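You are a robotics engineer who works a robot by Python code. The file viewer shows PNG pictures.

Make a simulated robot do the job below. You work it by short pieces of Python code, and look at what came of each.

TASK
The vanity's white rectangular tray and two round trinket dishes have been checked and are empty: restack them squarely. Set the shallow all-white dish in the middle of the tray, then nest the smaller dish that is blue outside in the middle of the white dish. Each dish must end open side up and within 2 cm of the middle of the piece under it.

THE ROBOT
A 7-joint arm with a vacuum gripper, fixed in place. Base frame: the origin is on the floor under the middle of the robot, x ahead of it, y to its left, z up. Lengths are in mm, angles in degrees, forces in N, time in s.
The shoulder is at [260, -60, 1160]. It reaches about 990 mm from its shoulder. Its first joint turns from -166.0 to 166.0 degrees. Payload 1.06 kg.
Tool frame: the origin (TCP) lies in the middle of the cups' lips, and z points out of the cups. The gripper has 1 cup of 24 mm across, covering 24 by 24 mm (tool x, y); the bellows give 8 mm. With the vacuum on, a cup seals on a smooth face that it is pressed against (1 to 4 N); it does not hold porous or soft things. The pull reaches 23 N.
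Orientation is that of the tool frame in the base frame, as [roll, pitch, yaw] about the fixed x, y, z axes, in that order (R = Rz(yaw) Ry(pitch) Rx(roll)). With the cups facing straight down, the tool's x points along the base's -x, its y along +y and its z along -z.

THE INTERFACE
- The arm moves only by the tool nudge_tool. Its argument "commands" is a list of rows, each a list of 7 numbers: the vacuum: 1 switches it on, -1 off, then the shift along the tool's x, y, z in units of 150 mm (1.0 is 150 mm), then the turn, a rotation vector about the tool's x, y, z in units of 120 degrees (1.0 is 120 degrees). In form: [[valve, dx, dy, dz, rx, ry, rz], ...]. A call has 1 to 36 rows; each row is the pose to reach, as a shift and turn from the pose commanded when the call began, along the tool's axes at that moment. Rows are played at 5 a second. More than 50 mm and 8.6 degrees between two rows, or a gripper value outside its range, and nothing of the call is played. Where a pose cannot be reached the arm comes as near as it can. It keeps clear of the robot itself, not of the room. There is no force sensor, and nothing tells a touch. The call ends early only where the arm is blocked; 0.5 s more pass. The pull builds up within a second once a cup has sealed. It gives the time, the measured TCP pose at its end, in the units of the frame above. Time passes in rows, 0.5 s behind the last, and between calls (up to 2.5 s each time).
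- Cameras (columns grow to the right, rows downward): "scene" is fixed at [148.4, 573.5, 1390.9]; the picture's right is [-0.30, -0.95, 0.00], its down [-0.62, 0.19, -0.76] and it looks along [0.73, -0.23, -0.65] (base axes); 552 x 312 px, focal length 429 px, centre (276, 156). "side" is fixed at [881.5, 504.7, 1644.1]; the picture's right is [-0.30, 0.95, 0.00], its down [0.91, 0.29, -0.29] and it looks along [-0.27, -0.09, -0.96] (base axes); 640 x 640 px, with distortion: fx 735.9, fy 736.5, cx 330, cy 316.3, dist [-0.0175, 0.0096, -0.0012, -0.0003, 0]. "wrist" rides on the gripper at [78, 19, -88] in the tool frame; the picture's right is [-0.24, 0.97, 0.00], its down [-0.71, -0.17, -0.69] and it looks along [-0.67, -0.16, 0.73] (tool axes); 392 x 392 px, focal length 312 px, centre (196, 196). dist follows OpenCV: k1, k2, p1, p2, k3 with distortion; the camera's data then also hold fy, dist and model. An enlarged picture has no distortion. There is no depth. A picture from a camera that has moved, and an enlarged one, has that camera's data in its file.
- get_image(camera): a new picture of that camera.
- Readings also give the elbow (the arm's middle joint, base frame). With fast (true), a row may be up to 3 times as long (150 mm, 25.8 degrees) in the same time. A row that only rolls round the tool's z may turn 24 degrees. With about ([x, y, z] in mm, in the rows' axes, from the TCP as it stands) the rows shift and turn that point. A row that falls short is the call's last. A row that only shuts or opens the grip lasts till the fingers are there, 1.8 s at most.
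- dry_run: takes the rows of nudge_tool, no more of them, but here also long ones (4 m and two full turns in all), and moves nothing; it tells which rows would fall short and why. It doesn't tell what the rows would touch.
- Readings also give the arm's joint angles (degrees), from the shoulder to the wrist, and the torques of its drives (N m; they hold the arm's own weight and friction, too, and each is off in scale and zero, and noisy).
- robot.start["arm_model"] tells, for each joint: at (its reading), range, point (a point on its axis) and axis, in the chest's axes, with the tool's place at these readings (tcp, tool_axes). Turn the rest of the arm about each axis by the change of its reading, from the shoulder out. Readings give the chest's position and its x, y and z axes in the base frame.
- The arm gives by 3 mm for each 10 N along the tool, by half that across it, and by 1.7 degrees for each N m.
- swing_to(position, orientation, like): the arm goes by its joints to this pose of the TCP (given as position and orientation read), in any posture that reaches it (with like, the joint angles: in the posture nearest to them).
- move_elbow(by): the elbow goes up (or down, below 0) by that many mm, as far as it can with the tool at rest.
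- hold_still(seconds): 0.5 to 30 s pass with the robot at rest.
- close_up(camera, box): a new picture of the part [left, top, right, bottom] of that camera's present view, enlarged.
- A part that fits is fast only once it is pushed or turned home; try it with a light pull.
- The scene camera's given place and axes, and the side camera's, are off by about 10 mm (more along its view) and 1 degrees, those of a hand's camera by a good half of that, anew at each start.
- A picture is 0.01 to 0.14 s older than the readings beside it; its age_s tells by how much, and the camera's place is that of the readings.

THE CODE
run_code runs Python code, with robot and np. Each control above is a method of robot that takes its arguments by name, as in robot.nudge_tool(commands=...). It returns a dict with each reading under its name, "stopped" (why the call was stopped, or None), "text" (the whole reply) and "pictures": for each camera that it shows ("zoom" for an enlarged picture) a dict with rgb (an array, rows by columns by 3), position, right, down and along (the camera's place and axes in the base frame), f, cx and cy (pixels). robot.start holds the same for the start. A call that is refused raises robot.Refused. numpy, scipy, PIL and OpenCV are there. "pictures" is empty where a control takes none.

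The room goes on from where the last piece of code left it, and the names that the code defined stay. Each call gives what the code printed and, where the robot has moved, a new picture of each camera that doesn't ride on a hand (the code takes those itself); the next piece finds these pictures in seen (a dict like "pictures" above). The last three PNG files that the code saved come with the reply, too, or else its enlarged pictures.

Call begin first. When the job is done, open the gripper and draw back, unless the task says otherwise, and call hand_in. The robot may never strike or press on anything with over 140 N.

Request:
begin()

```text
The code runs in /workdir/runs/start0.
clock: 0.0
position: [654.3, 271.9, 1005.8]
orientation: [-180.0, -0.1, -180.0]
joint angles: [-47.5, 34.1, 0.2, 110.4, -0.2, 35.5, 47.8]
joint torques: [0.76, -21.54, 1.17, -2.93, -0.31, 0.18, -0.07]
elbow: [440.7, 136.5, 1479.1]
chest position: [261.5, 0.8, 1159.0]
chest axes: [[1.0, 0.0004, -0.0011], [-0.0004, 1.0, -0.0005], [0.0011, 0.0005, 1.0]]
at 0 s; pictures: scene, side
```

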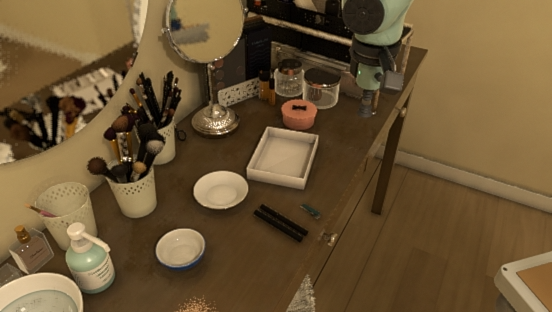

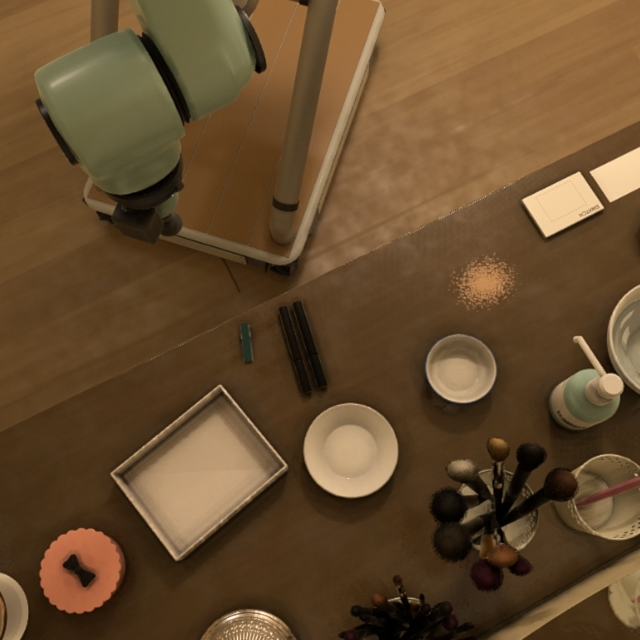

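```python
import json
from PIL import Image
for k,v in robot.start.items():
    if k!='pictures': print(k, v)
for k,v in robot.start['pictures'].items():
    print(k, {a:b for a,b in v.items() if a!='rgb'})
r=robot.get_image(camera='wrist')
print(r['text'])
w=r['pictures']['wrist']
print({a:b for a,b in w.items() if a!='rgb'})
Image.fromarray(w['rgb']).resize((784,784)).save('w.png')
z=robot.close_up(camera='side',box=[90,300,520,600])
print({a:b for a,b in z['pictures']['zoom'].items() if a!='rgb'})
Image.fromarray(z['pictures']['zoom']['rgb']).save('z1.png')
z=robot.close_up(camera='scene',box=[130,110,350,290])
Image.fromarray(z['pictures']['zoom']['rgb']).save('z2.png')
print(z['pictures']['zoom']['rgb'].shape)
```

```text
stopped None
text clock: 0.0
position: [654.3, 271.9, 1005.8]
orientation: [-180.0, -0.1, -180.0]
joint angles: [-47.5, 34.1, 0.2, 110.4, -0.2, 35.5, 47.8]
joint torques: [0.76, -21.54, 1.17, -2.93, -0.31, 0.18, -0.07]
elbow: [440.7, 136.5, 1479.1]
chest position: [261.5, 0.8, 1159.0]
chest axes: [[1.0, 0.0004, -0.0011], [-0.0004, 1.0, -0.0005], [0.0011, 0.0005, 1.0]]
clock 0.0
position [654.3, 271.9, 1005.8]
orientation [-180.0, -0.1, -180.0]
joint angles [-47.5, 34.1, 0.2, 110.4, -0.2, 35.5, 47.8]
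joint torques [0.76, -21.54, 1.17, -2.93, -0.31, 0.18, -0.07]
elbow [440.7, 136.5, 1479.1]
chest position [261.5, 0.8, 1159.0]
chest axes [[1.0, 0.0004, -0.0011], [-0.0004, 1.0, -0.0005], [0.0011, 0.0005, 1.0]]
arm_model {'at': [-47.53, 34.11, 0.22, 110.35, -0.21, 35.53, 47.85], 'range': [[-164.0, 164.0], [-84.0, 118.0], [-147.0, 147.0], [2.0, 147.0], [-164.0, 164.0], [-115.0, 115.0], [-172.0, 172.0]], 'point': [[-1.1, -60.5, -149.4], [-1.2, -60.5, 0.6], [45.6, -9.3, 103.3], [177.0, 134.6, 320.9], [244.5, 208.9, 248.6], [392.4, 270.8, 45.9], [392.5, 270.8, -24.1]], 'axis': [[0.0011, 0.0005, -1.0], [-0.7376, 0.6753, -0.0005], [0.3778, 0.4133, 0.8285], [-0.7397, 0.6729, 0.0017], [0.3907, 0.4314, -0.8132], [-0.7417, 0.6707, -0.0005], [0.0011, 0.0005, -1.0]], 'slides': [False, False, False, False, False, False, False], 'tcp': [392.6, 270.9, -152.1], 'tool_axes': [[-1.0, -0.0005, -0.0011], [-0.0005, 1.0, 0.0005], [0.0011, 0.0005, -1.0]]}
scene {'position': array([ 148.4,  573.5, 1390.9]), 'right': array([-0.2991, -0.9542,  0.    ]), 'down': array([-0.6177,  0.1936, -0.7622]), 'along': array([ 0.7273, -0.228 , -0.6474]), 'f': 428.6, 'cx': 276.0, 'cy': 156.0, 'age_s': 0.052}
wrist {'position': array([ 576.9,  291.1, 1093.7]), 'right': array([ 2.346e-01,  9.721e-01, -6.000e-04]), 'down': array([ 0.7101, -0.171 ,  0.683 ]), 'along': array([ 0.6638, -0.1606, -0.7305]), 'f': 311.7, 'cx': 196.0, 'cy': 196.0, 'age_s': 0.046}
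side {'position': array([ 881.5,  504.7, 1644.1]), 'right': array([-0.3048,  0.9524,  0.    ]), 'down': array([ 0.9119,  0.2918, -0.2885]), 'along': array([-0.2747, -0.0879, -0.9575]), 'f': 735.9, 'cx': 330.0, 'cy': 316.3, 'fy': 736.5, 'dist': array([-0.0175,  0.0096, -0.0012, -0.0003,  0.    ]), 'model': 'radial', 'age_s': 0.03}
taken
{'position': array([ 576.9,  291.1, 1093.7]), 'right': array([ 2.346e-01,  9.721e-01, -6.000e-04]), 'down': array([ 0.7101, -0.171 ,  0.683 ]), 'along': array([ 0.6638, -0.1606, -0.7305]), 'f': 311.7, 'cx': 196.0, 'cy': 196.0, 'age_s': 0.046}
{'position': array([ 881.5,  504.7, 1644.1]), 'right': array([-0.3048,  0.9524,  0.    ]), 'down': array([ 0.9119,  0.2918, -0.2885]), 'along': array([-0.2747, -0.0879, -0.9575]), 'f': 1090.5, 'cx': 357.1, 'cy': 145.7, 'age_s': 0.03}
(312, 552, 3)
at 0 s; pictures: w.png, z1.png, z2.png
```

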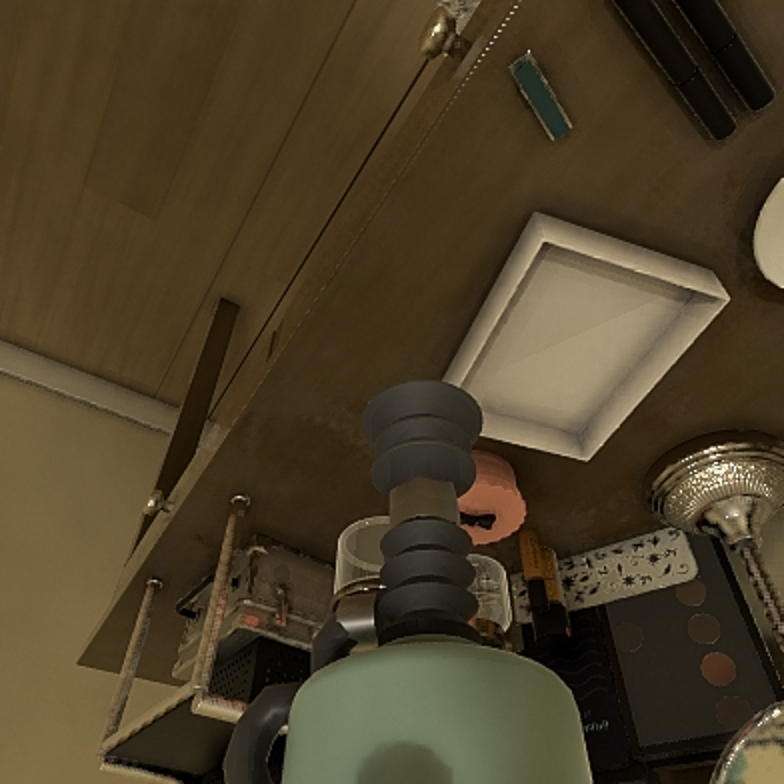

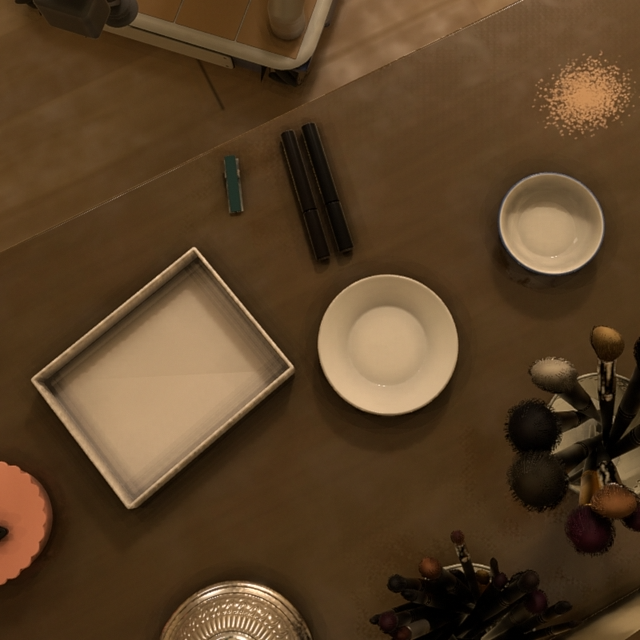

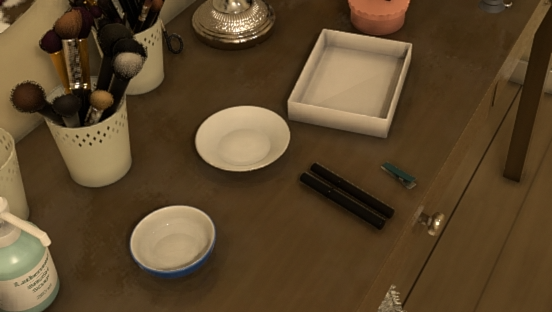

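```python
import cv2
from scipy.spatial.transform import Rotation as Rot
from scipy.optimize import least_squares
def ray(c,u,v):
    x=(u-c['cx'])/c['f']; y=(v-c['cy'])/c.get('fy',c['f'])
    if 'dist' in c:
        K=np.array([[c['f'],0,c['cx']],[0,c['fy'],c['cy']],[0,0,1]])
        x,y=cv2.undistortPoints(np.array([[[u,v]]],float),K,np.array(c['dist']))[0,0]
    d=x*np.array(c['right'])+y*np.array(c['down'])+np.array(c['along'])
    return np.array(c['position'],float),d/np.linalg.norm(d)
def onz(c,u,v,z):
    o,d=ray(c,u,v); return o+d*(z-o[2])/d[2]
def tri(obs):
    A=np.zeros((3,3));b=np.zeros(3);rs=[]
    for c,u,v in obs:
        o,d=ray(c,u,v);M=np.eye(3)-np.outer(d,d);A+=M;b+=M@o;rs.append((o,M))
    p=np.linalg.solve(A,b)
    return p.round(1),[round(float(np.linalg.norm(M@(p-o))),1) for o,M in rs]
def proj(c,P):
    P=np.atleast_2d(P)-np.array(c['position'])
    x=P@np.array(c['right']);y=P@np.array(c['down']);z=P@np.array(c['along'])
    x=x/z;y=y/z
    if 'dist' in c:
        k1,k2,p1,p2,k3=c['dist'];r2=x*x+y*y;s=1+k1*r2+k2*r2**2+k3*r2**3
        x,y=x*s+2*p1*x*y+p2*(r2+2*x*x),y*s+p1*(r2+2*y*y)+2*p2*x*y
    return np.stack([c['cx']+c['f']*x,c['cy']+c.get('fy',c['f'])*y],1)
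S0=robot.start['pictures']['side'];C0=robot.start['pictures']['scene'];W0=w
Z2=z['pictures']['zoom']
Z1=robot.close_up(camera='side',box=[90,300,520,600])['pictures']['zoom']
print('tray corners')
for a,b,c in [((195,248),(387,136),(536,211)),((294,370),(288,101),(731,297)),((131,508),(324,29),(587,460)),((32,379),(412,43),None)]:
    print(tri([(Z1,*a),(Z2,*b)]), tri([(Z1,*a),(W0,c[0]/2,c[1]/2)]) if c else None, tri([(Z2,*b),(W0,c[0]/2,c[1]/2)]) if c else None)
print('white',tri([(Z1,388,344),(Z2,242,138)]))
print('blue',tri([(Z1,551,223),(Z2,173,238)]))
a=robot.close_up(camera='scene',box=[180,120,330,215])['pictures']['zoom'];Image.fromarray(a['rgb']).resize((1104,624),Image.LANCZOS).save('a.png')
b=robot.close_up(camera='scene',box=[130,215,230,280])['pictures']['zoom'];Image.fromarray(b['rgb']).resize((1104,624),Image.LANCZOS).save('b.png')
c=robot.close_up(camera='side',box=[290,310,510,530])['pictures']['zoom'];Image.fromarray(c['rgb']).save('c.png')
```

```text
tray corners
(array([750.7, 321.5, 748.3]), [0.7, 0.7]) (array([753.6, 328.2, 774.8]), [2.1, 2.1]) (array([755.7, 327.5, 753.7]), [8.8, 8.8])
(array([821.6, 430.9, 773.7]), [2.8, 2.8]) (array([823.7, 434.4, 791.5]), [0.8, 0.8]) (array([819. , 431.8, 786.1]), [7.7, 7.7])
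(array([956.9, 344.8, 769.8]), [3.5, 3.5]) (array([956.2, 350.4, 787.6]), [1.2, 1.2]) (array([942. , 347.3, 790.4]), [7.2, 7.2])
(array([890.8, 237. , 769. ]), [2.0, 2.0]) None None
white (array([779.5, 496.6, 769. ]), [1.3, 1.3])
blue (array([648. , 593.9, 780.2]), [1.0, 1.0])
at 0 s; pictures: a.png, b.png, c.png
```

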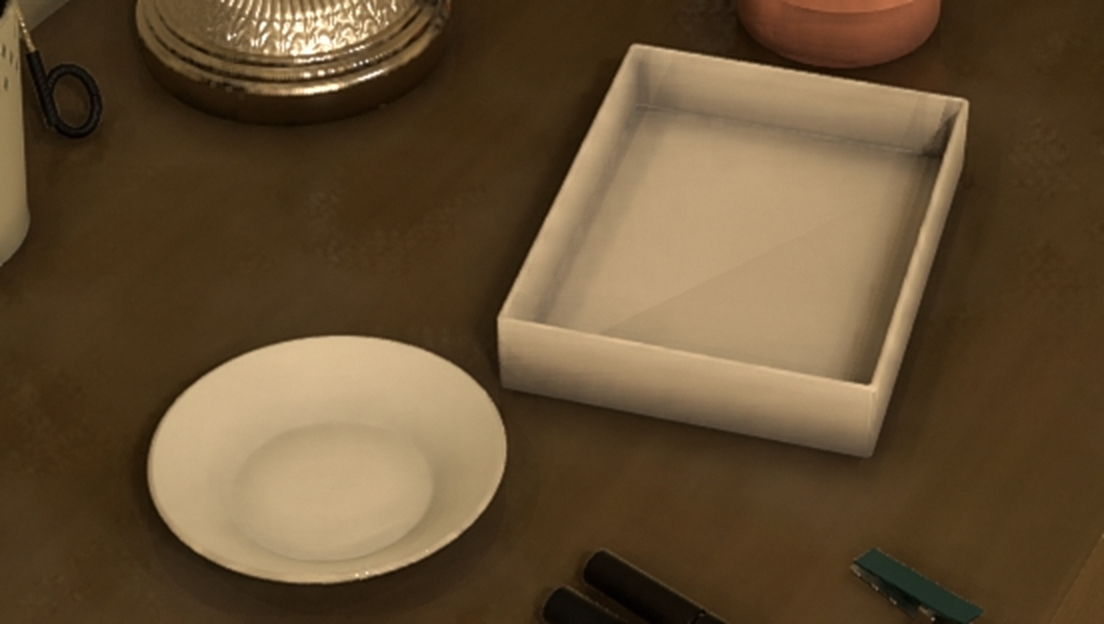

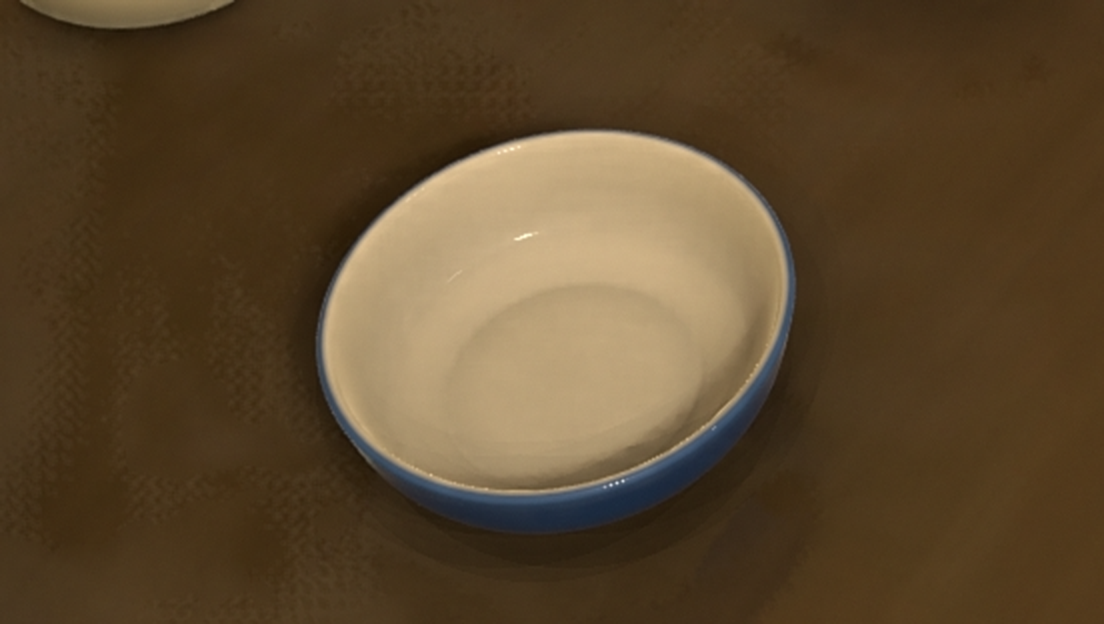

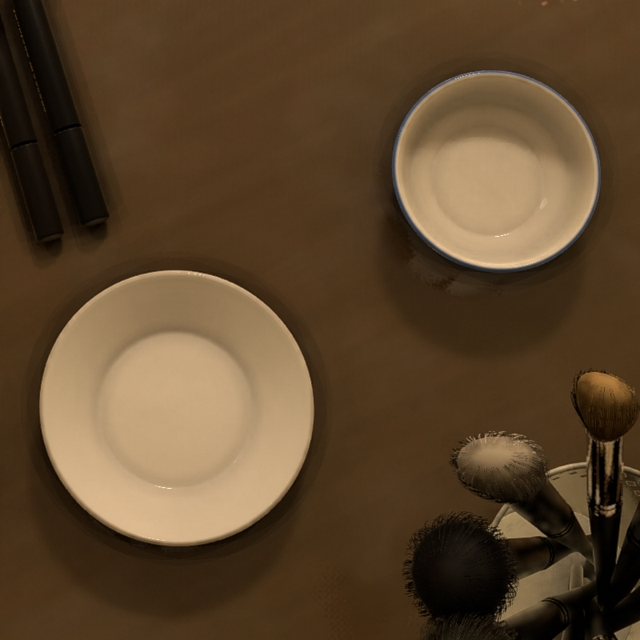

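```python
state={'p':np.array(robot.start['position'],float),'R':Rot.from_euler('xyz',robot.start['orientation'],degrees=True),'valve':-1}
def RD(yaw=0,): # cups down, turned by yaw about base z
    return Rot.from_euler('z',yaw,degrees=True)*Rot.from_euler('xyz',[180,0,180],degrees=True)
def rows_to(p,R=None,step=30,astep=6,valve=None,n=None):
    p0=state['p'];R0=state['R']
    if R is None:R=R0
    if valve is None: valve=state['valve']
    d=R0.inv().apply(np.array(p,float)-p0); rv=np.degrees((R0.inv()*R).as_rotvec())
    if n is None: n=max(1,int(np.ceil(max(np.linalg.norm(d)/step,np.linalg.norm(rv)/astep))))
    return [[valve,*(d*i/n/150),*(rv*i/n/120)] for i in range(1,n+1)]
def dry(p,R=None):
    r=robot.dry_run(commands=[[float(x) for x in q] for q in rows_to(p,R,step=45,astep=8)])
    return r['text']
for name,p in [('white',[780,497,750]),('white up',[780,497,850]),('blue',[648,594,750]),('tray',[853,335,750])]:
    print(name,dry(p,RD(0)))
```

```text
white every row is in reach
white up every row is in reach
blue every row is in reach
tray every row is in reach
at 0 s; pictures: scene, side
```

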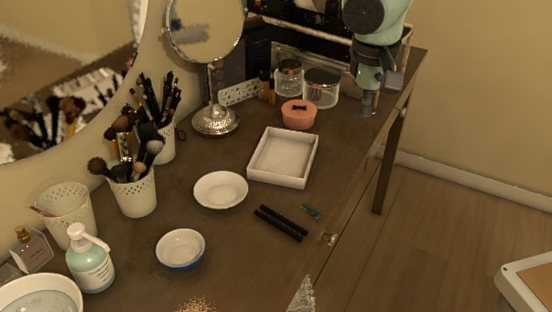

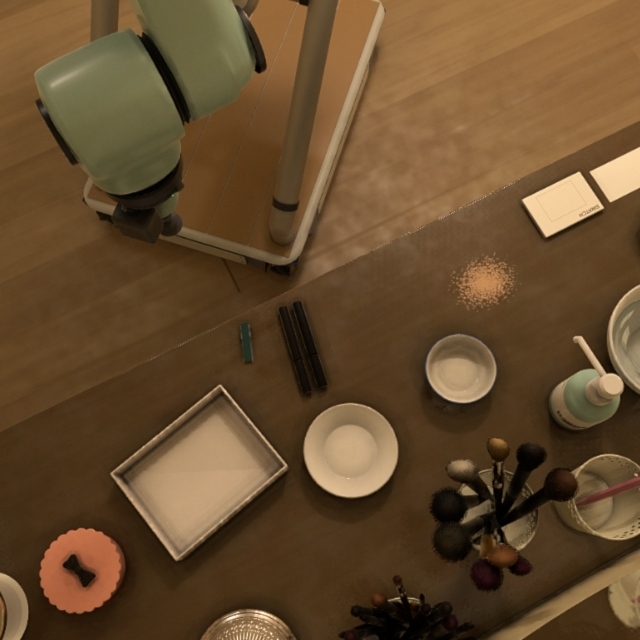

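```python
A=robot.close_up(camera='side',box=[410,320,640,600])['pictures']['zoom'];Image.fromarray(A['rgb']).save('a.png')
B=robot.close_up(camera='scene',box=[30,60,250,300])['pictures']['zoom'];Image.fromarray(B['rgb']).resize((1104,624),Image.LANCZOS).save('b.png')
Cc=robot.close_up(camera='scene',box=[300,0,450,125])['pictures']['zoom'];Image.fromarray(Cc['rgb']).resize((1104,624),Image.LANCZOS).save('c.png')
print(A['rgb'].shape,B['rgb'].shape)
print('white brush',tri([(S0,461,470),(C0,155,146)]))
print('pump',tri([(S0,609,385),(C0,75,231)]),tri([(S0,578,339),(C0,108,248)]))
```

```text
(640, 640, 3) (312, 552, 3)
white brush (array([781.5, 604.8, 909. ]), [3.1, 3.1])
pump (array([644.8, 738.9, 880.5]), [0.2, 0.2]) (array([603.1, 695.7, 873.5]), [2.5, 2.5])
at 0 s; pictures: a.png, b.png, c.png
```

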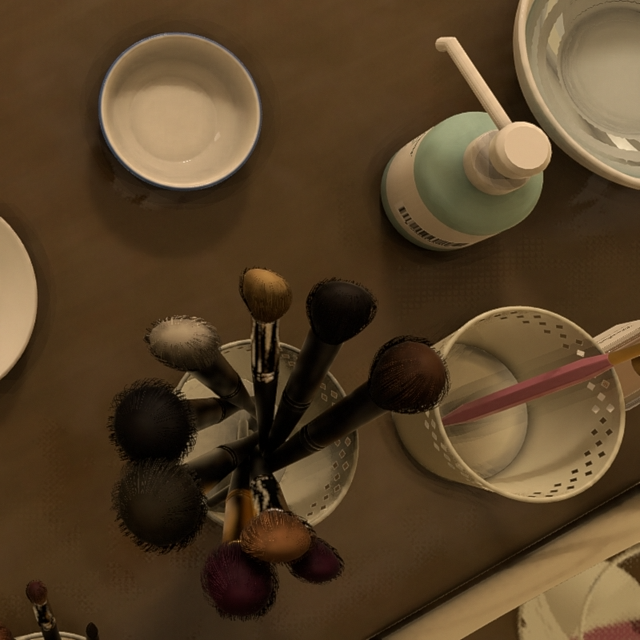

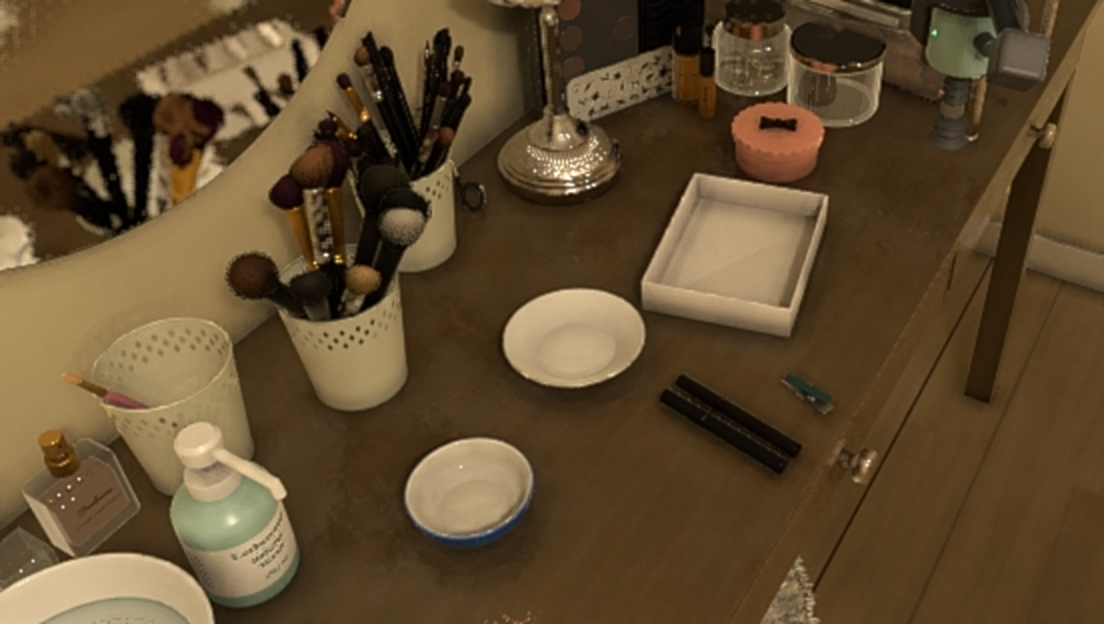

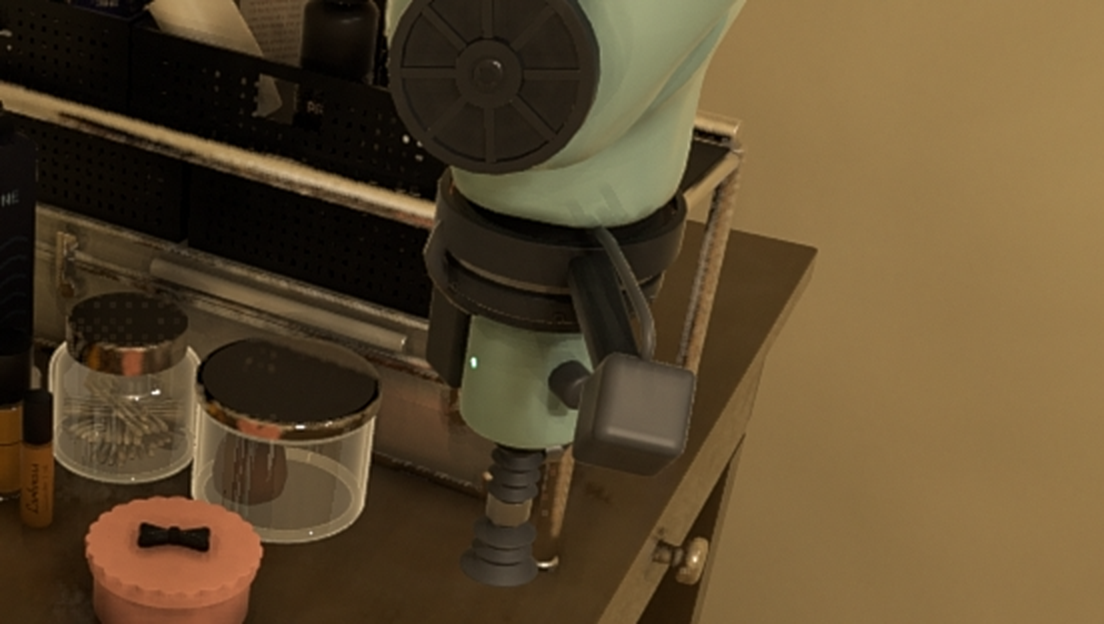

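```python
views=[]
def go(p,R=None,step=25,valve=None,n=None,show=True,astep=6):
    if R is None:R=state['R']
    rows=[[float(x) for x in q] for q in rows_to(p,R,step=step,valve=valve,n=n,astep=astep)]
    r=robot.nudge_tool(commands=rows)
    state['p']=np.array(p,float);state['R']=R
    if valve is not None: state['valve']=valve
    state['last']=r
    if show: print(r['clock'],'pos',r['position'],r['orientation'],'stopped',r['stopped'],'\n  q',r['joint angles'],'tq',r['joint torques'],'elbow',r['elbow'])
    if r['stopped']: print(r['text'])
    return r
def wshot(name=None):
    w=robot.get_image(camera='wrist')['pictures']['wrist']
    w=dict(w);w['tcp']=state['last']['position'];w['ori']=state['last']['orientation']
    views.append(w)
    if name: Image.fromarray(w['rgb']).resize((784,784),Image.BICUBIC).save(name)
    print('view',len(views)-1,w['position'])
    return w
go([740,330,900],RD(0)); robot.hold_still(seconds=0.5); wshot('a.png')
go([690,450,900],RD(0)); robot.hold_still(seconds=0.5); wshot('b.png')
go([580,540,900],RD(0)); robot.hold_still(seconds=0.5); wshot('c.png')
```

```text
2.5 pos [739.8, 329.1, 902.6] [-179.9, -0.1, 179.9] stopped None 
  q [-44.1, 54.3, 2.0, 88.6, -2.7, 37.2, 47.4] tq [0.77, -27.71, 1.09, -3.04, -0.28, 0.2, -0.06] elbow [516.6, 192.9, 1369.1]
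view 0 [662.9 348.5 990.8]
4.6 pos [689.7, 448.5, 900.3] [-179.9, -0.1, 179.9] stopped None 
  q [-54.3, 59.4, 2.5, 76.5, -3.1, 44.2, 57.8] tq [0.26, -28.89, 1.75, -4.23, -0.32, 0.27, 0.01] elbow [477.8, 246.7, 1336.5]
view 1 [611.  468.9 990.1]
6.7 pos [579.2, 538.7, 901.8] [-179.9, -0.1, 179.9] stopped None 
  q [-66.6, 61.0, 2.1, 72.8, -2.5, 46.3, 69.3] tq [0.89, -29.36, 1.4, -4.34, -0.37, 0.24, -0.06] elbow [409.9, 289.4, 1324.8]
view 2 [501.2 558.2 990.5]
at 7 s; pictures: scene, side, a.png, b.png, c.png
```

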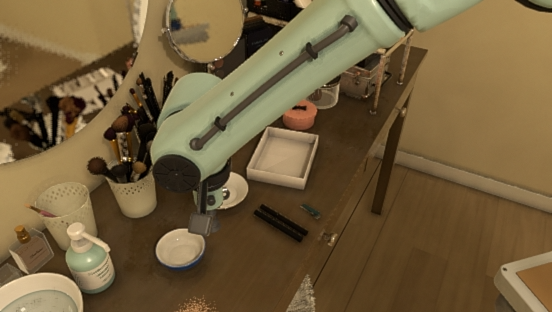

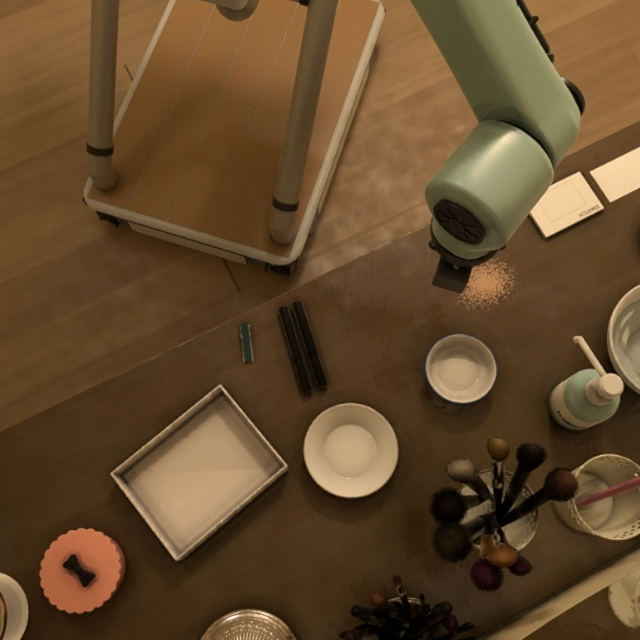

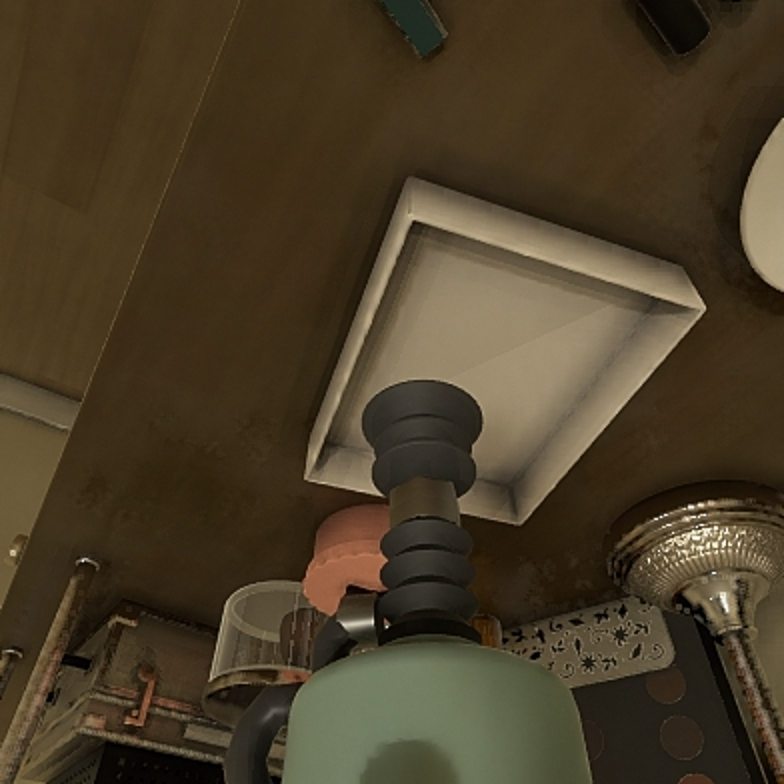

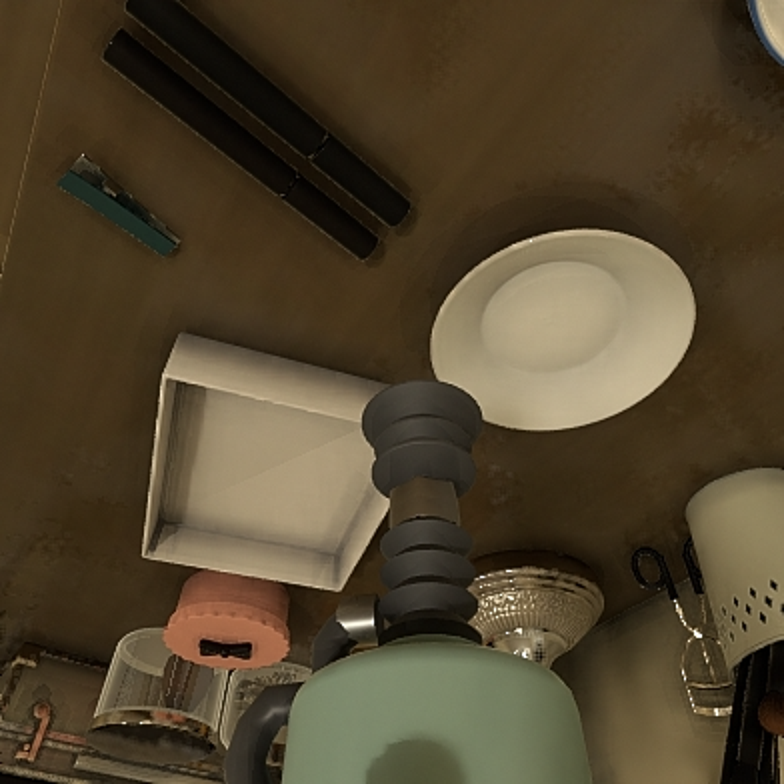

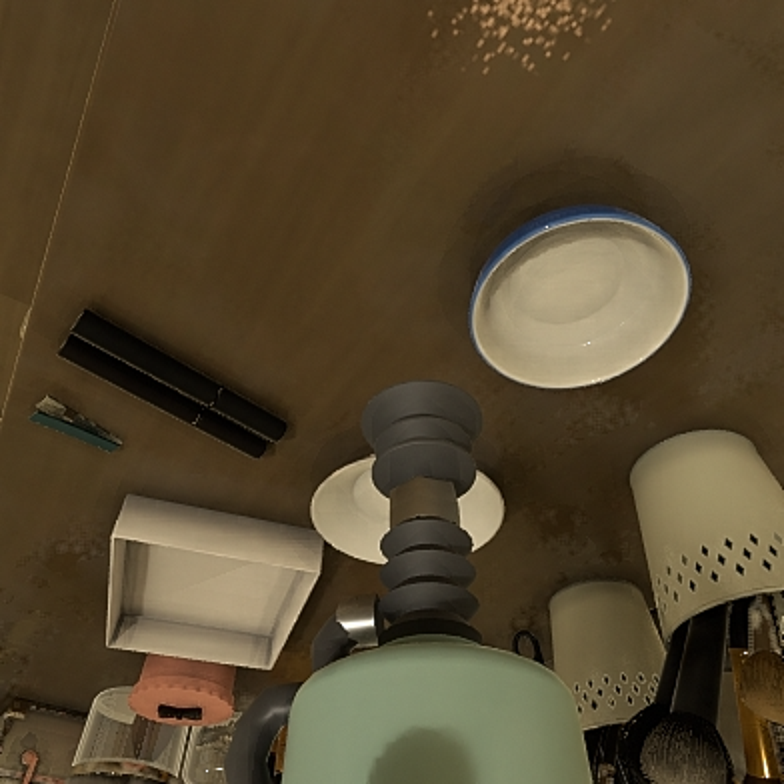

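```python
go([620,490,880],RD(60)); robot.hold_still(seconds=0.5); wshot('a.png')
go([720,400,880],RD(45)); robot.hold_still(seconds=0.5); wshot('b.png')
go([760,450,880],RD(-45)); robot.hold_still(seconds=0.5); wshot('c.png')
```

```text
9.6 pos [618.1, 489.5, 880.8] [179.7, 0.0, -119.7] stopped None 
  q [-53.6, 59.8, 14.5, 82.0, -19.3, 40.5, 15.6] tq [1.13, -29.08, 3.07, -3.17, -0.27, 0.16, 0.01] elbow [475.8, 249.0, 1334.7]
view 3 [565.3 430.8 970.3]
11.7 pos [719.6, 399.7, 881.8] [180.0, -0.2, -134.8] stopped None 
  q [-43.8, 59.1, 11.5, 82.9, -15.5, 39.7, 16.6] tq [0.62, -28.97, 2.46, -3.36, -0.43, 0.2, 0.0] elbow [524.0, 206.9, 1339.9]
view 4 [651.9 357.1 970.3]
15.8 pos [759.1, 449.4, 880.4] [-179.8, -0.1, 135.1] stopped None 
  q [-53.7, 68.8, -5.7, 58.9, 6.8, 52.7, 92.4] tq [0.93, -31.66, 0.08, -4.28, -0.48, 0.1, -0.1] elbow [497.6, 261.4, 1270.1]
view 5 [717.9 518.1 970.1]
at 16 s; pictures: scene, side, a.png, b.png, c.png
```

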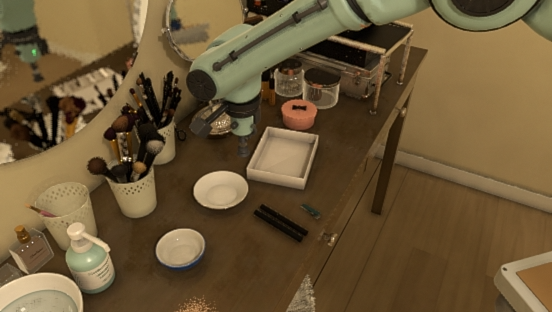

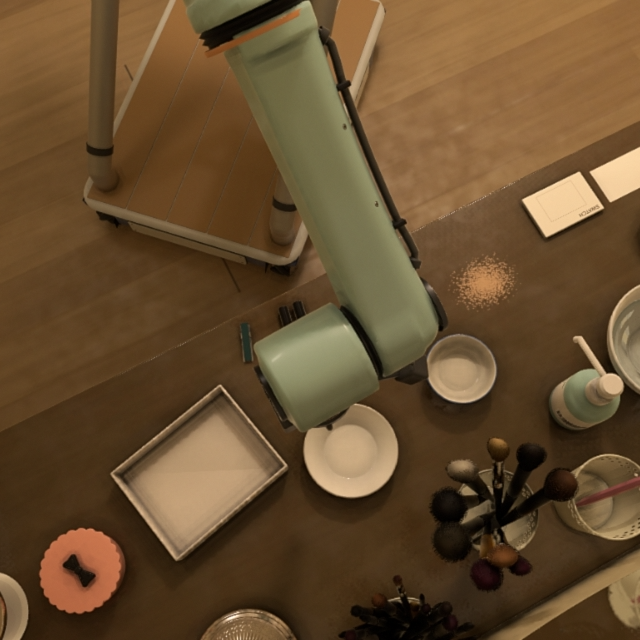

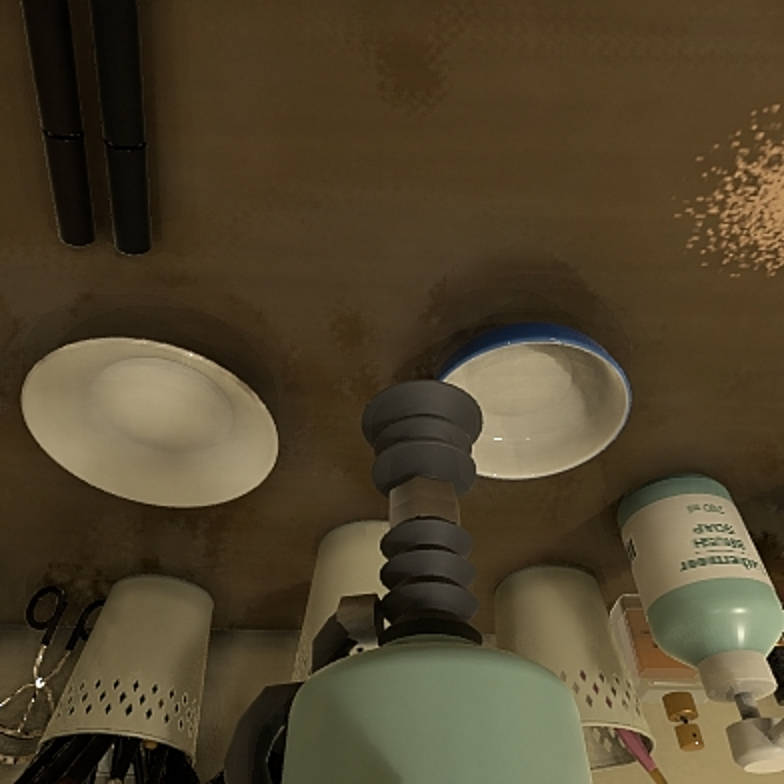

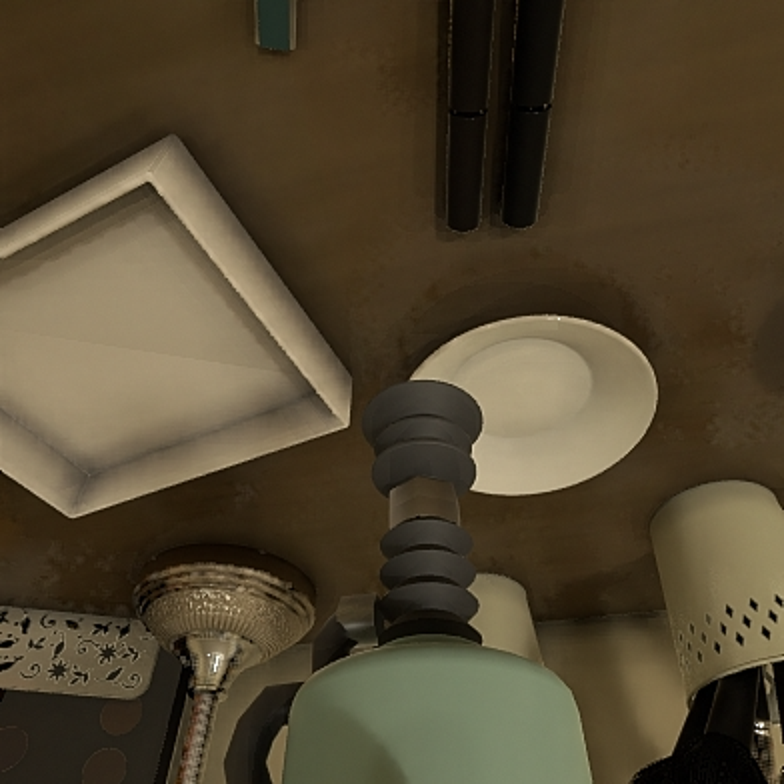

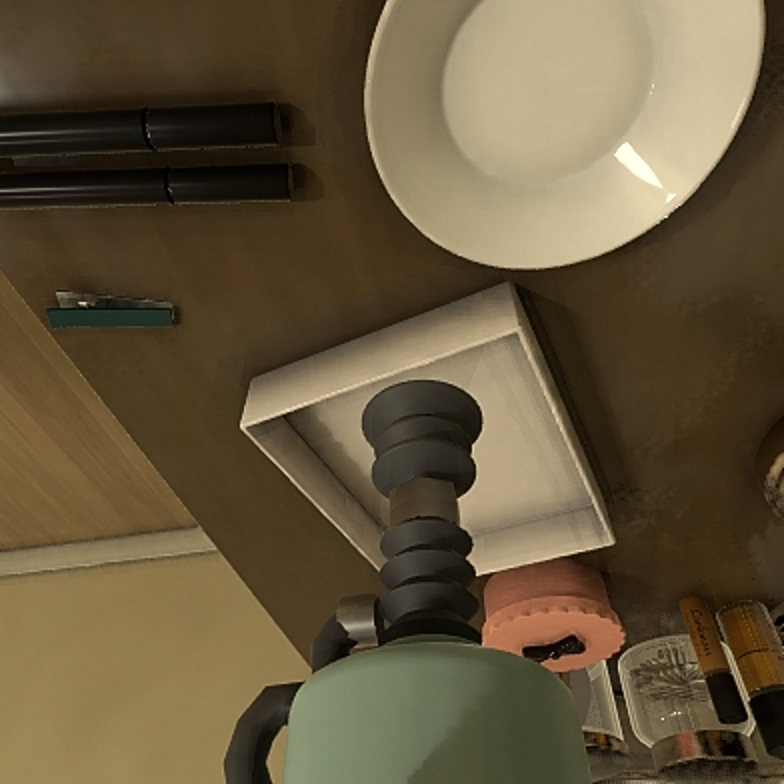

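```python
from scipy import ndimage as ndi
W0=dict(W0);W0['tcp']=robot.start['position'];W0['ori']=robot.start['orientation']
cams={f'v{i}':(views[i],'w') for i in range(6)}
cams.update({'W0':(W0,'w'),'Z1':(Z1,'s'),'a':(a,'c'),'b':(b,'c'),'c':(c,'s')})
def corr(c,kind,x):
    # x: 6 params in camera's own axes (mm, deg)
    M=np.stack([c['right'],c['down'],c['along']],1).astype(float)
    U,_,Vt=np.linalg.svd(M);M=U@Vt
    M2=M@Rot.from_rotvec(np.radians(x[3:])).as_matrix()
    d=dict(c);d['position']=np.array(c['position'])+M@x[:3];d['right'],d['down'],d['along']=M2.T
    return d
pts={'v0':dict(A=(410,216),Ab=(410,177),B=(706,308),Bb=(684,265),C=(521,525),D=(304,479)),
'v1':dict(A=(163,372),Ab=(181,333),C=(340,591),D=(142,556)),
'v2':dict(A=(111,535),Ab=(127,494),C=(271,670),D=(106,648)),
'v4':dict(A=(149,178),Ab=(173,134),B=(350,427),Bb=(351,378),C=(72,518)),
'v5':dict(A=(240,427),Ab=(251,379),B=(521,328),Bb=(513,282),C=(615,544)),
'W0':dict(Ab=(536,211),B=(731,297),Bb=(714,270),C=(587,460)),
'a':dict(A=(875,388),Ab=(871,456),B=(498,318),Bb=(502,386),C=(632,44),D=(968,99))}
pts={k:{n:np.array(p)/2 for n,p in v.items()} for k,v in pts.items()}
pts['Z1']={k:np.array(p,float) for k,p in dict(A=(195,248),B=(294,370),C=(131,508),D=(32,379)).items()}
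def contour(c,seed,thr,excl=None,blue=False):
    im=c['rgb'].astype(float); g=im[...,0] if blue else im.mean(2)
    g=cv2.resize(ndi.gaussian_filter(g,0.5),None,fx=4,fy=4,interpolation=cv2.INTER_CUBIC)
    m=g>thr; l,n=ndi.label(m); m=ndi.binary_fill_holes(l==l[int(seed[1]*4),int(seed[0]*4)])
    cs,_=cv2.findContours(m.astype(np.uint8),cv2.RETR_EXTERNAL,cv2.CHAIN_APPROX_NONE)
    P=(max(cs,key=len)[:,0,:]+0.5)/4
    H,Wd=im.shape[:2]
    P=P[(P[:,0]>2)&(P[:,1]>2)&(P[:,0]<Wd-2)&(P[:,1]<H-2)]
    if excl: P=P[~((P[:,0]>176)&(P[:,0]<246)&(P[:,1]>185))]
    return P[::max(1,len(P)//40)]
rimW={'v1':contour(views[1],(280,160),95,1),'v3':contour(views[3],(75,210),85,1),'v4':contour(views[4],(280,200),95,1),'v5':contour(views[5],(280,60),110,1),'a':contour(a,(165,230),100),'c':contour(c,(175,410),95)}
rimB={'v2':contour(views[2],(290,160),85,1,1),'v3':contour(views[3],(270,210),85,1,1),'b':contour(b,(280,160),100,0,1),'c':contour(c,(490,180),90,0,1)}
def mosaic(items,name,sc=2,cols=3):
    tiles=[]
    for cam,sets in items:
        im=cv2.resize(cam['rgb'],None,fx=sc,fy=sc,interpolation=cv2.INTER_CUBIC).copy()
        for P,col in sets:
            for p in P: cv2.circle(im,(int(round(p[0]*sc-.5)),int(round(p[1]*sc-.5))),2,col,-1)
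        s=500/max(im.shape[:2]);im=cv2.resize(im,None,fx=s,fy=s,interpolation=cv2.INTER_AREA)
        t=np.zeros((500,500,3),np.uint8);t[:im.shape[0],:im.shape[1]]=im[:500,:500];tiles.append(t)
    while len(tiles)%cols: tiles.append(np.zeros((500,500,3),np.uint8))
    Image.fromarray(np.vstack([np.hstack(tiles[i:i+cols]) for i in range(0,len(tiles),cols)])).save(name)
mosaic([(cams[k][0],[(rimW.get(k,[]),(255,0,0)),(rimB.get(k,[]),(0,255,0))]) for k in ['v1','v2','v3','v4','v5','a','b','c']],'m.png')
def circ_res(cam,P,cen,r):
    o=cam['position'];M=np.stack([cam['right'],cam['down'],cam['along']],1)
    d=np.c_[(P[:,0]-cam['cx'])/cam['f'],(P[:,1]-cam['cy'])/cam['f'],np.ones(len(P))]@M.T
    Q=o+d*((cen[2]-o[2])/d[:,2])[:,None]
    v=Q[:,:2]-cen[:2];n=np.linalg.norm(v,axis=1)
    N=np.c_[cen[:2]+v/n[:,None]*r,np.full(len(P),cen[2])]
    return np.sign(n-r)*np.linalg.norm(proj(cam,N)-P,axis=1)
def traypts(t):
    cx,cy,ang,L,Wd,zt,zb=t;u=np.array([np.cos(np.radians(ang)),np.sin(np.radians(ang))]);v=np.array([-u[1],u[0]]);c0=np.array([cx,cy])
    f=lambda i,j,z:np.r_[c0+i*u*L/2+j*v*Wd/2,z]
    return dict(A=f(-1,-1,zt),B=f(-1,1,zt),C=f(1,1,zt),D=f(1,-1,zt),Ab=f(-1,-1,zb),Bb=f(-1,1,zb))
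def resid(x,cup=True):
    cc={'w':x[0:6],'s':x[6:12],'c':x[12:18]};T=traypts(x[18:25]);R=[]
    K={k:corr(v[0],v[1],cc[v[1]]) for k,v in cams.items()}
    for k,d in pts.items():
        for n,p in d.items(): R+=list((proj(K[k],T[n])[0]-p)/1.0)
    for k,P in rimW.items(): R+=list(circ_res(K[k],P,x[25:28],x[28])/2)
    for k,P in rimB.items(): R+=list(circ_res(K[k],P,x[29:32],x[32])/2)
    R+=list(x[0:3]/6)+list(x[3:6]/.6)+list(x[6:9]/10)+list(x[9:12]/1)+list(x[12:15]/10)+list(x[15:18]/1)
    return np.array(R)
x0=np.r_[np.zeros(18),853,335,-33,160,130,778,750,780,497,770,57,648,594,780,40]
sol=least_squares(resid,x0,loss='soft_l1');X=sol.x
np.set_printoptions(precision=2,suppress=True,linewidth=150)
sd=np.sqrt(np.diag(np.linalg.inv(sol.jac.T@sol.jac)))
for n,s in [('w',slice(0,6)),('s',slice(6,12)),('c',slice(12,18)),('tray',slice(18,25)),('white',slice(25,29)),('blue',slice(29,33))]: print(n,X[s],sd[s])
print(np.sqrt(np.mean(sol.fun**2)),sol.fun[:80])
k=corr(views[0],'w',X[:6]);print('tcp px',proj(k,np.array(views[0]['tcp']))*2)
```

```text
w [ -7.13 -11.13  -9.19  -1.18   0.16  -0.5 ] [0.66 4.9  5.12 0.15 0.14 0.1 ]
s [ 0.98 -2.87 -2.41  0.07 -0.17  0.3 ] [6.12 7.73 6.81 0.5  0.39 0.17]
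c [-2.77  4.24 -1.54  0.97  0.02 -0.7 ] [3.28 5.89 4.59 0.22 0.21 0.17]
tray [853.13 335.9  -32.   158.62 124.52 790.31 760.73] [0.49 0.43 0.17 0.69 0.44 7.13 7.15]
white [778.42 494.78 784.43  54.56] [0.34 0.34 7.12 0.15]
blue [648.12 591.69 791.55  41.67] [0.44 0.45 7.1  0.13]
2.4625218890225415 [-0.28 -1.44 -0.82 -0.96  0.56 -0.36 -0.75  0.34  0.41 -0.74  0.64 -0.31  0.57  2.34 -0.01  0.46  0.61  0.5   0.41  1.06  0.43  0.36  0.28  0.03
 -0.09 -0.53  0.08 -0.78  0.09 -2.46  0.73 -0.2  -0.48  0.14  0.79  0.84  0.01  0.84  0.2  -0.03  0.5   0.18  0.55 -0.24 -0.74 -0.5  -0.05 -0.85
 -1.78  1.03 -1.    1.84 -1.55  1.31 -0.16  1.12 -0.09  0.04 -0.45  0.04 -0.04 -0.02 -0.53 -0.2   0.28 -0.28  0.09 -0.17 -0.39 -0.61 -0.19 -2.24
 -1.    0.02  0.74 -0.17  0.48  0.49  0.55  0.41]
tcp px [[422.58 421.96]]
at 16 s; pictures: m.png
```

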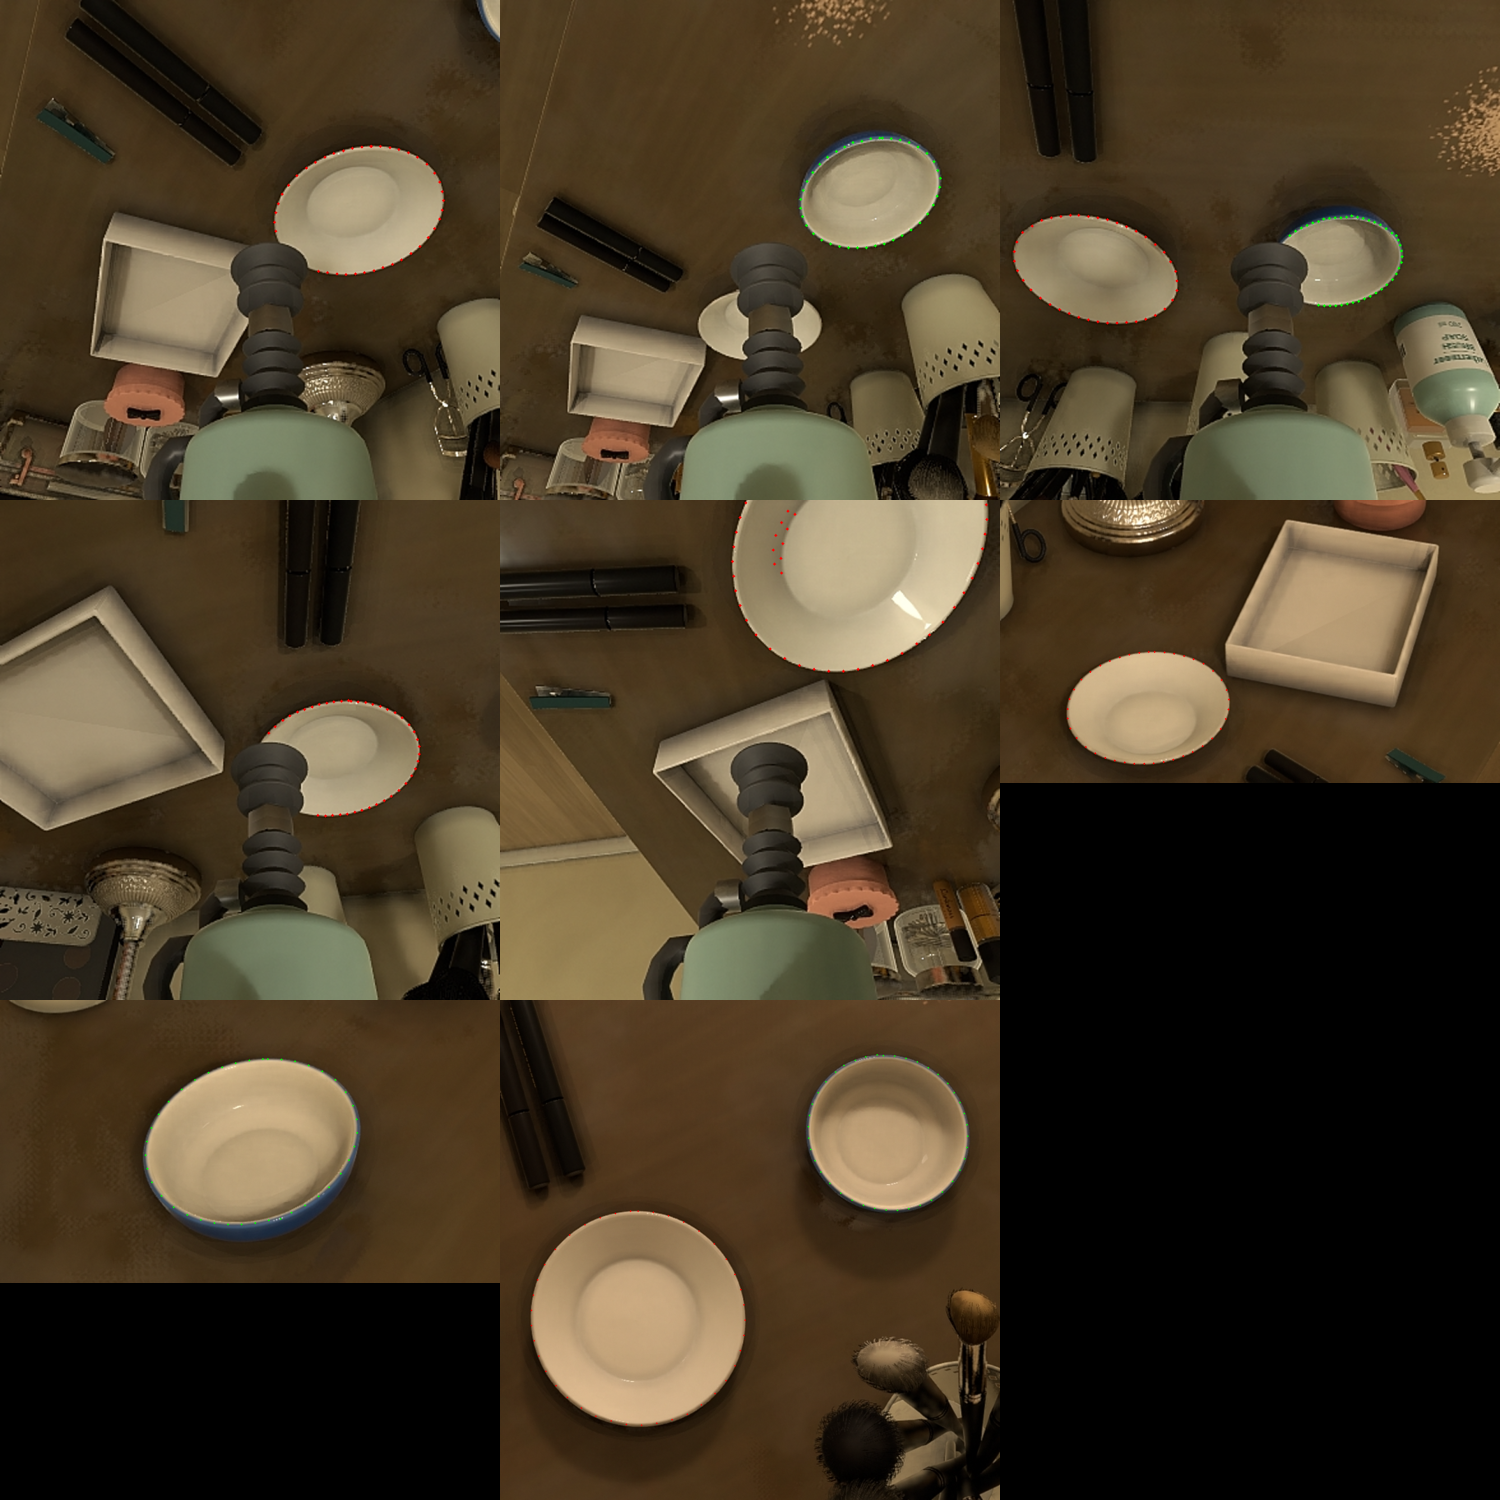

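```python
rimW['v5']=np.array([p for p in rimW['v5'] if not (205<p[0]<240 and p[1]<70)])
zz=robot.close_up(camera='wrist',box=[166,175,256,265])['pictures']['zoom'];Image.fromarray(zz['rgb']).resize((784,784),Image.BICUBIC).save('a.png')
print({k:v for k,v in zz.items() if k!='rgb'},zz['rgb'].shape)
zs=robot.close_up(camera='scene',box=[185,115,325,215])['pictures']['zoom'];Image.fromarray(zs['rgb']).resize((1104,624),Image.BICUBIC).save('b.png')
def enh(im):
    g=im.astype(float).mean(2);h=ndi.gaussian_filter(g,1)-ndi.gaussian_filter(g,6)
    return np.clip(128+h*14,0,255).astype(np.uint8)
Image.fromarray(np.vstack([np.hstack([cv2.resize(enh(views[i]['rgb']),(784,784),interpolation=cv2.INTER_CUBIC) for i in j]) for j in [(1,2),(4,5)]])).save('c.png')
```

```text
{'position': array([717.9, 518.1, 970.1]), 'right': array([ 0.85,  0.52, -0.  ]), 'down': array([ 0.38, -0.62,  0.69]), 'along': array([ 0.36, -0.58, -0.73]), 'f': 1357.7, 'cx': 130.7, 'cy': 91.5, 'age_s': 0.034} (392, 392, 3)
at 16 s; pictures: a.png, b.png, c.png
```

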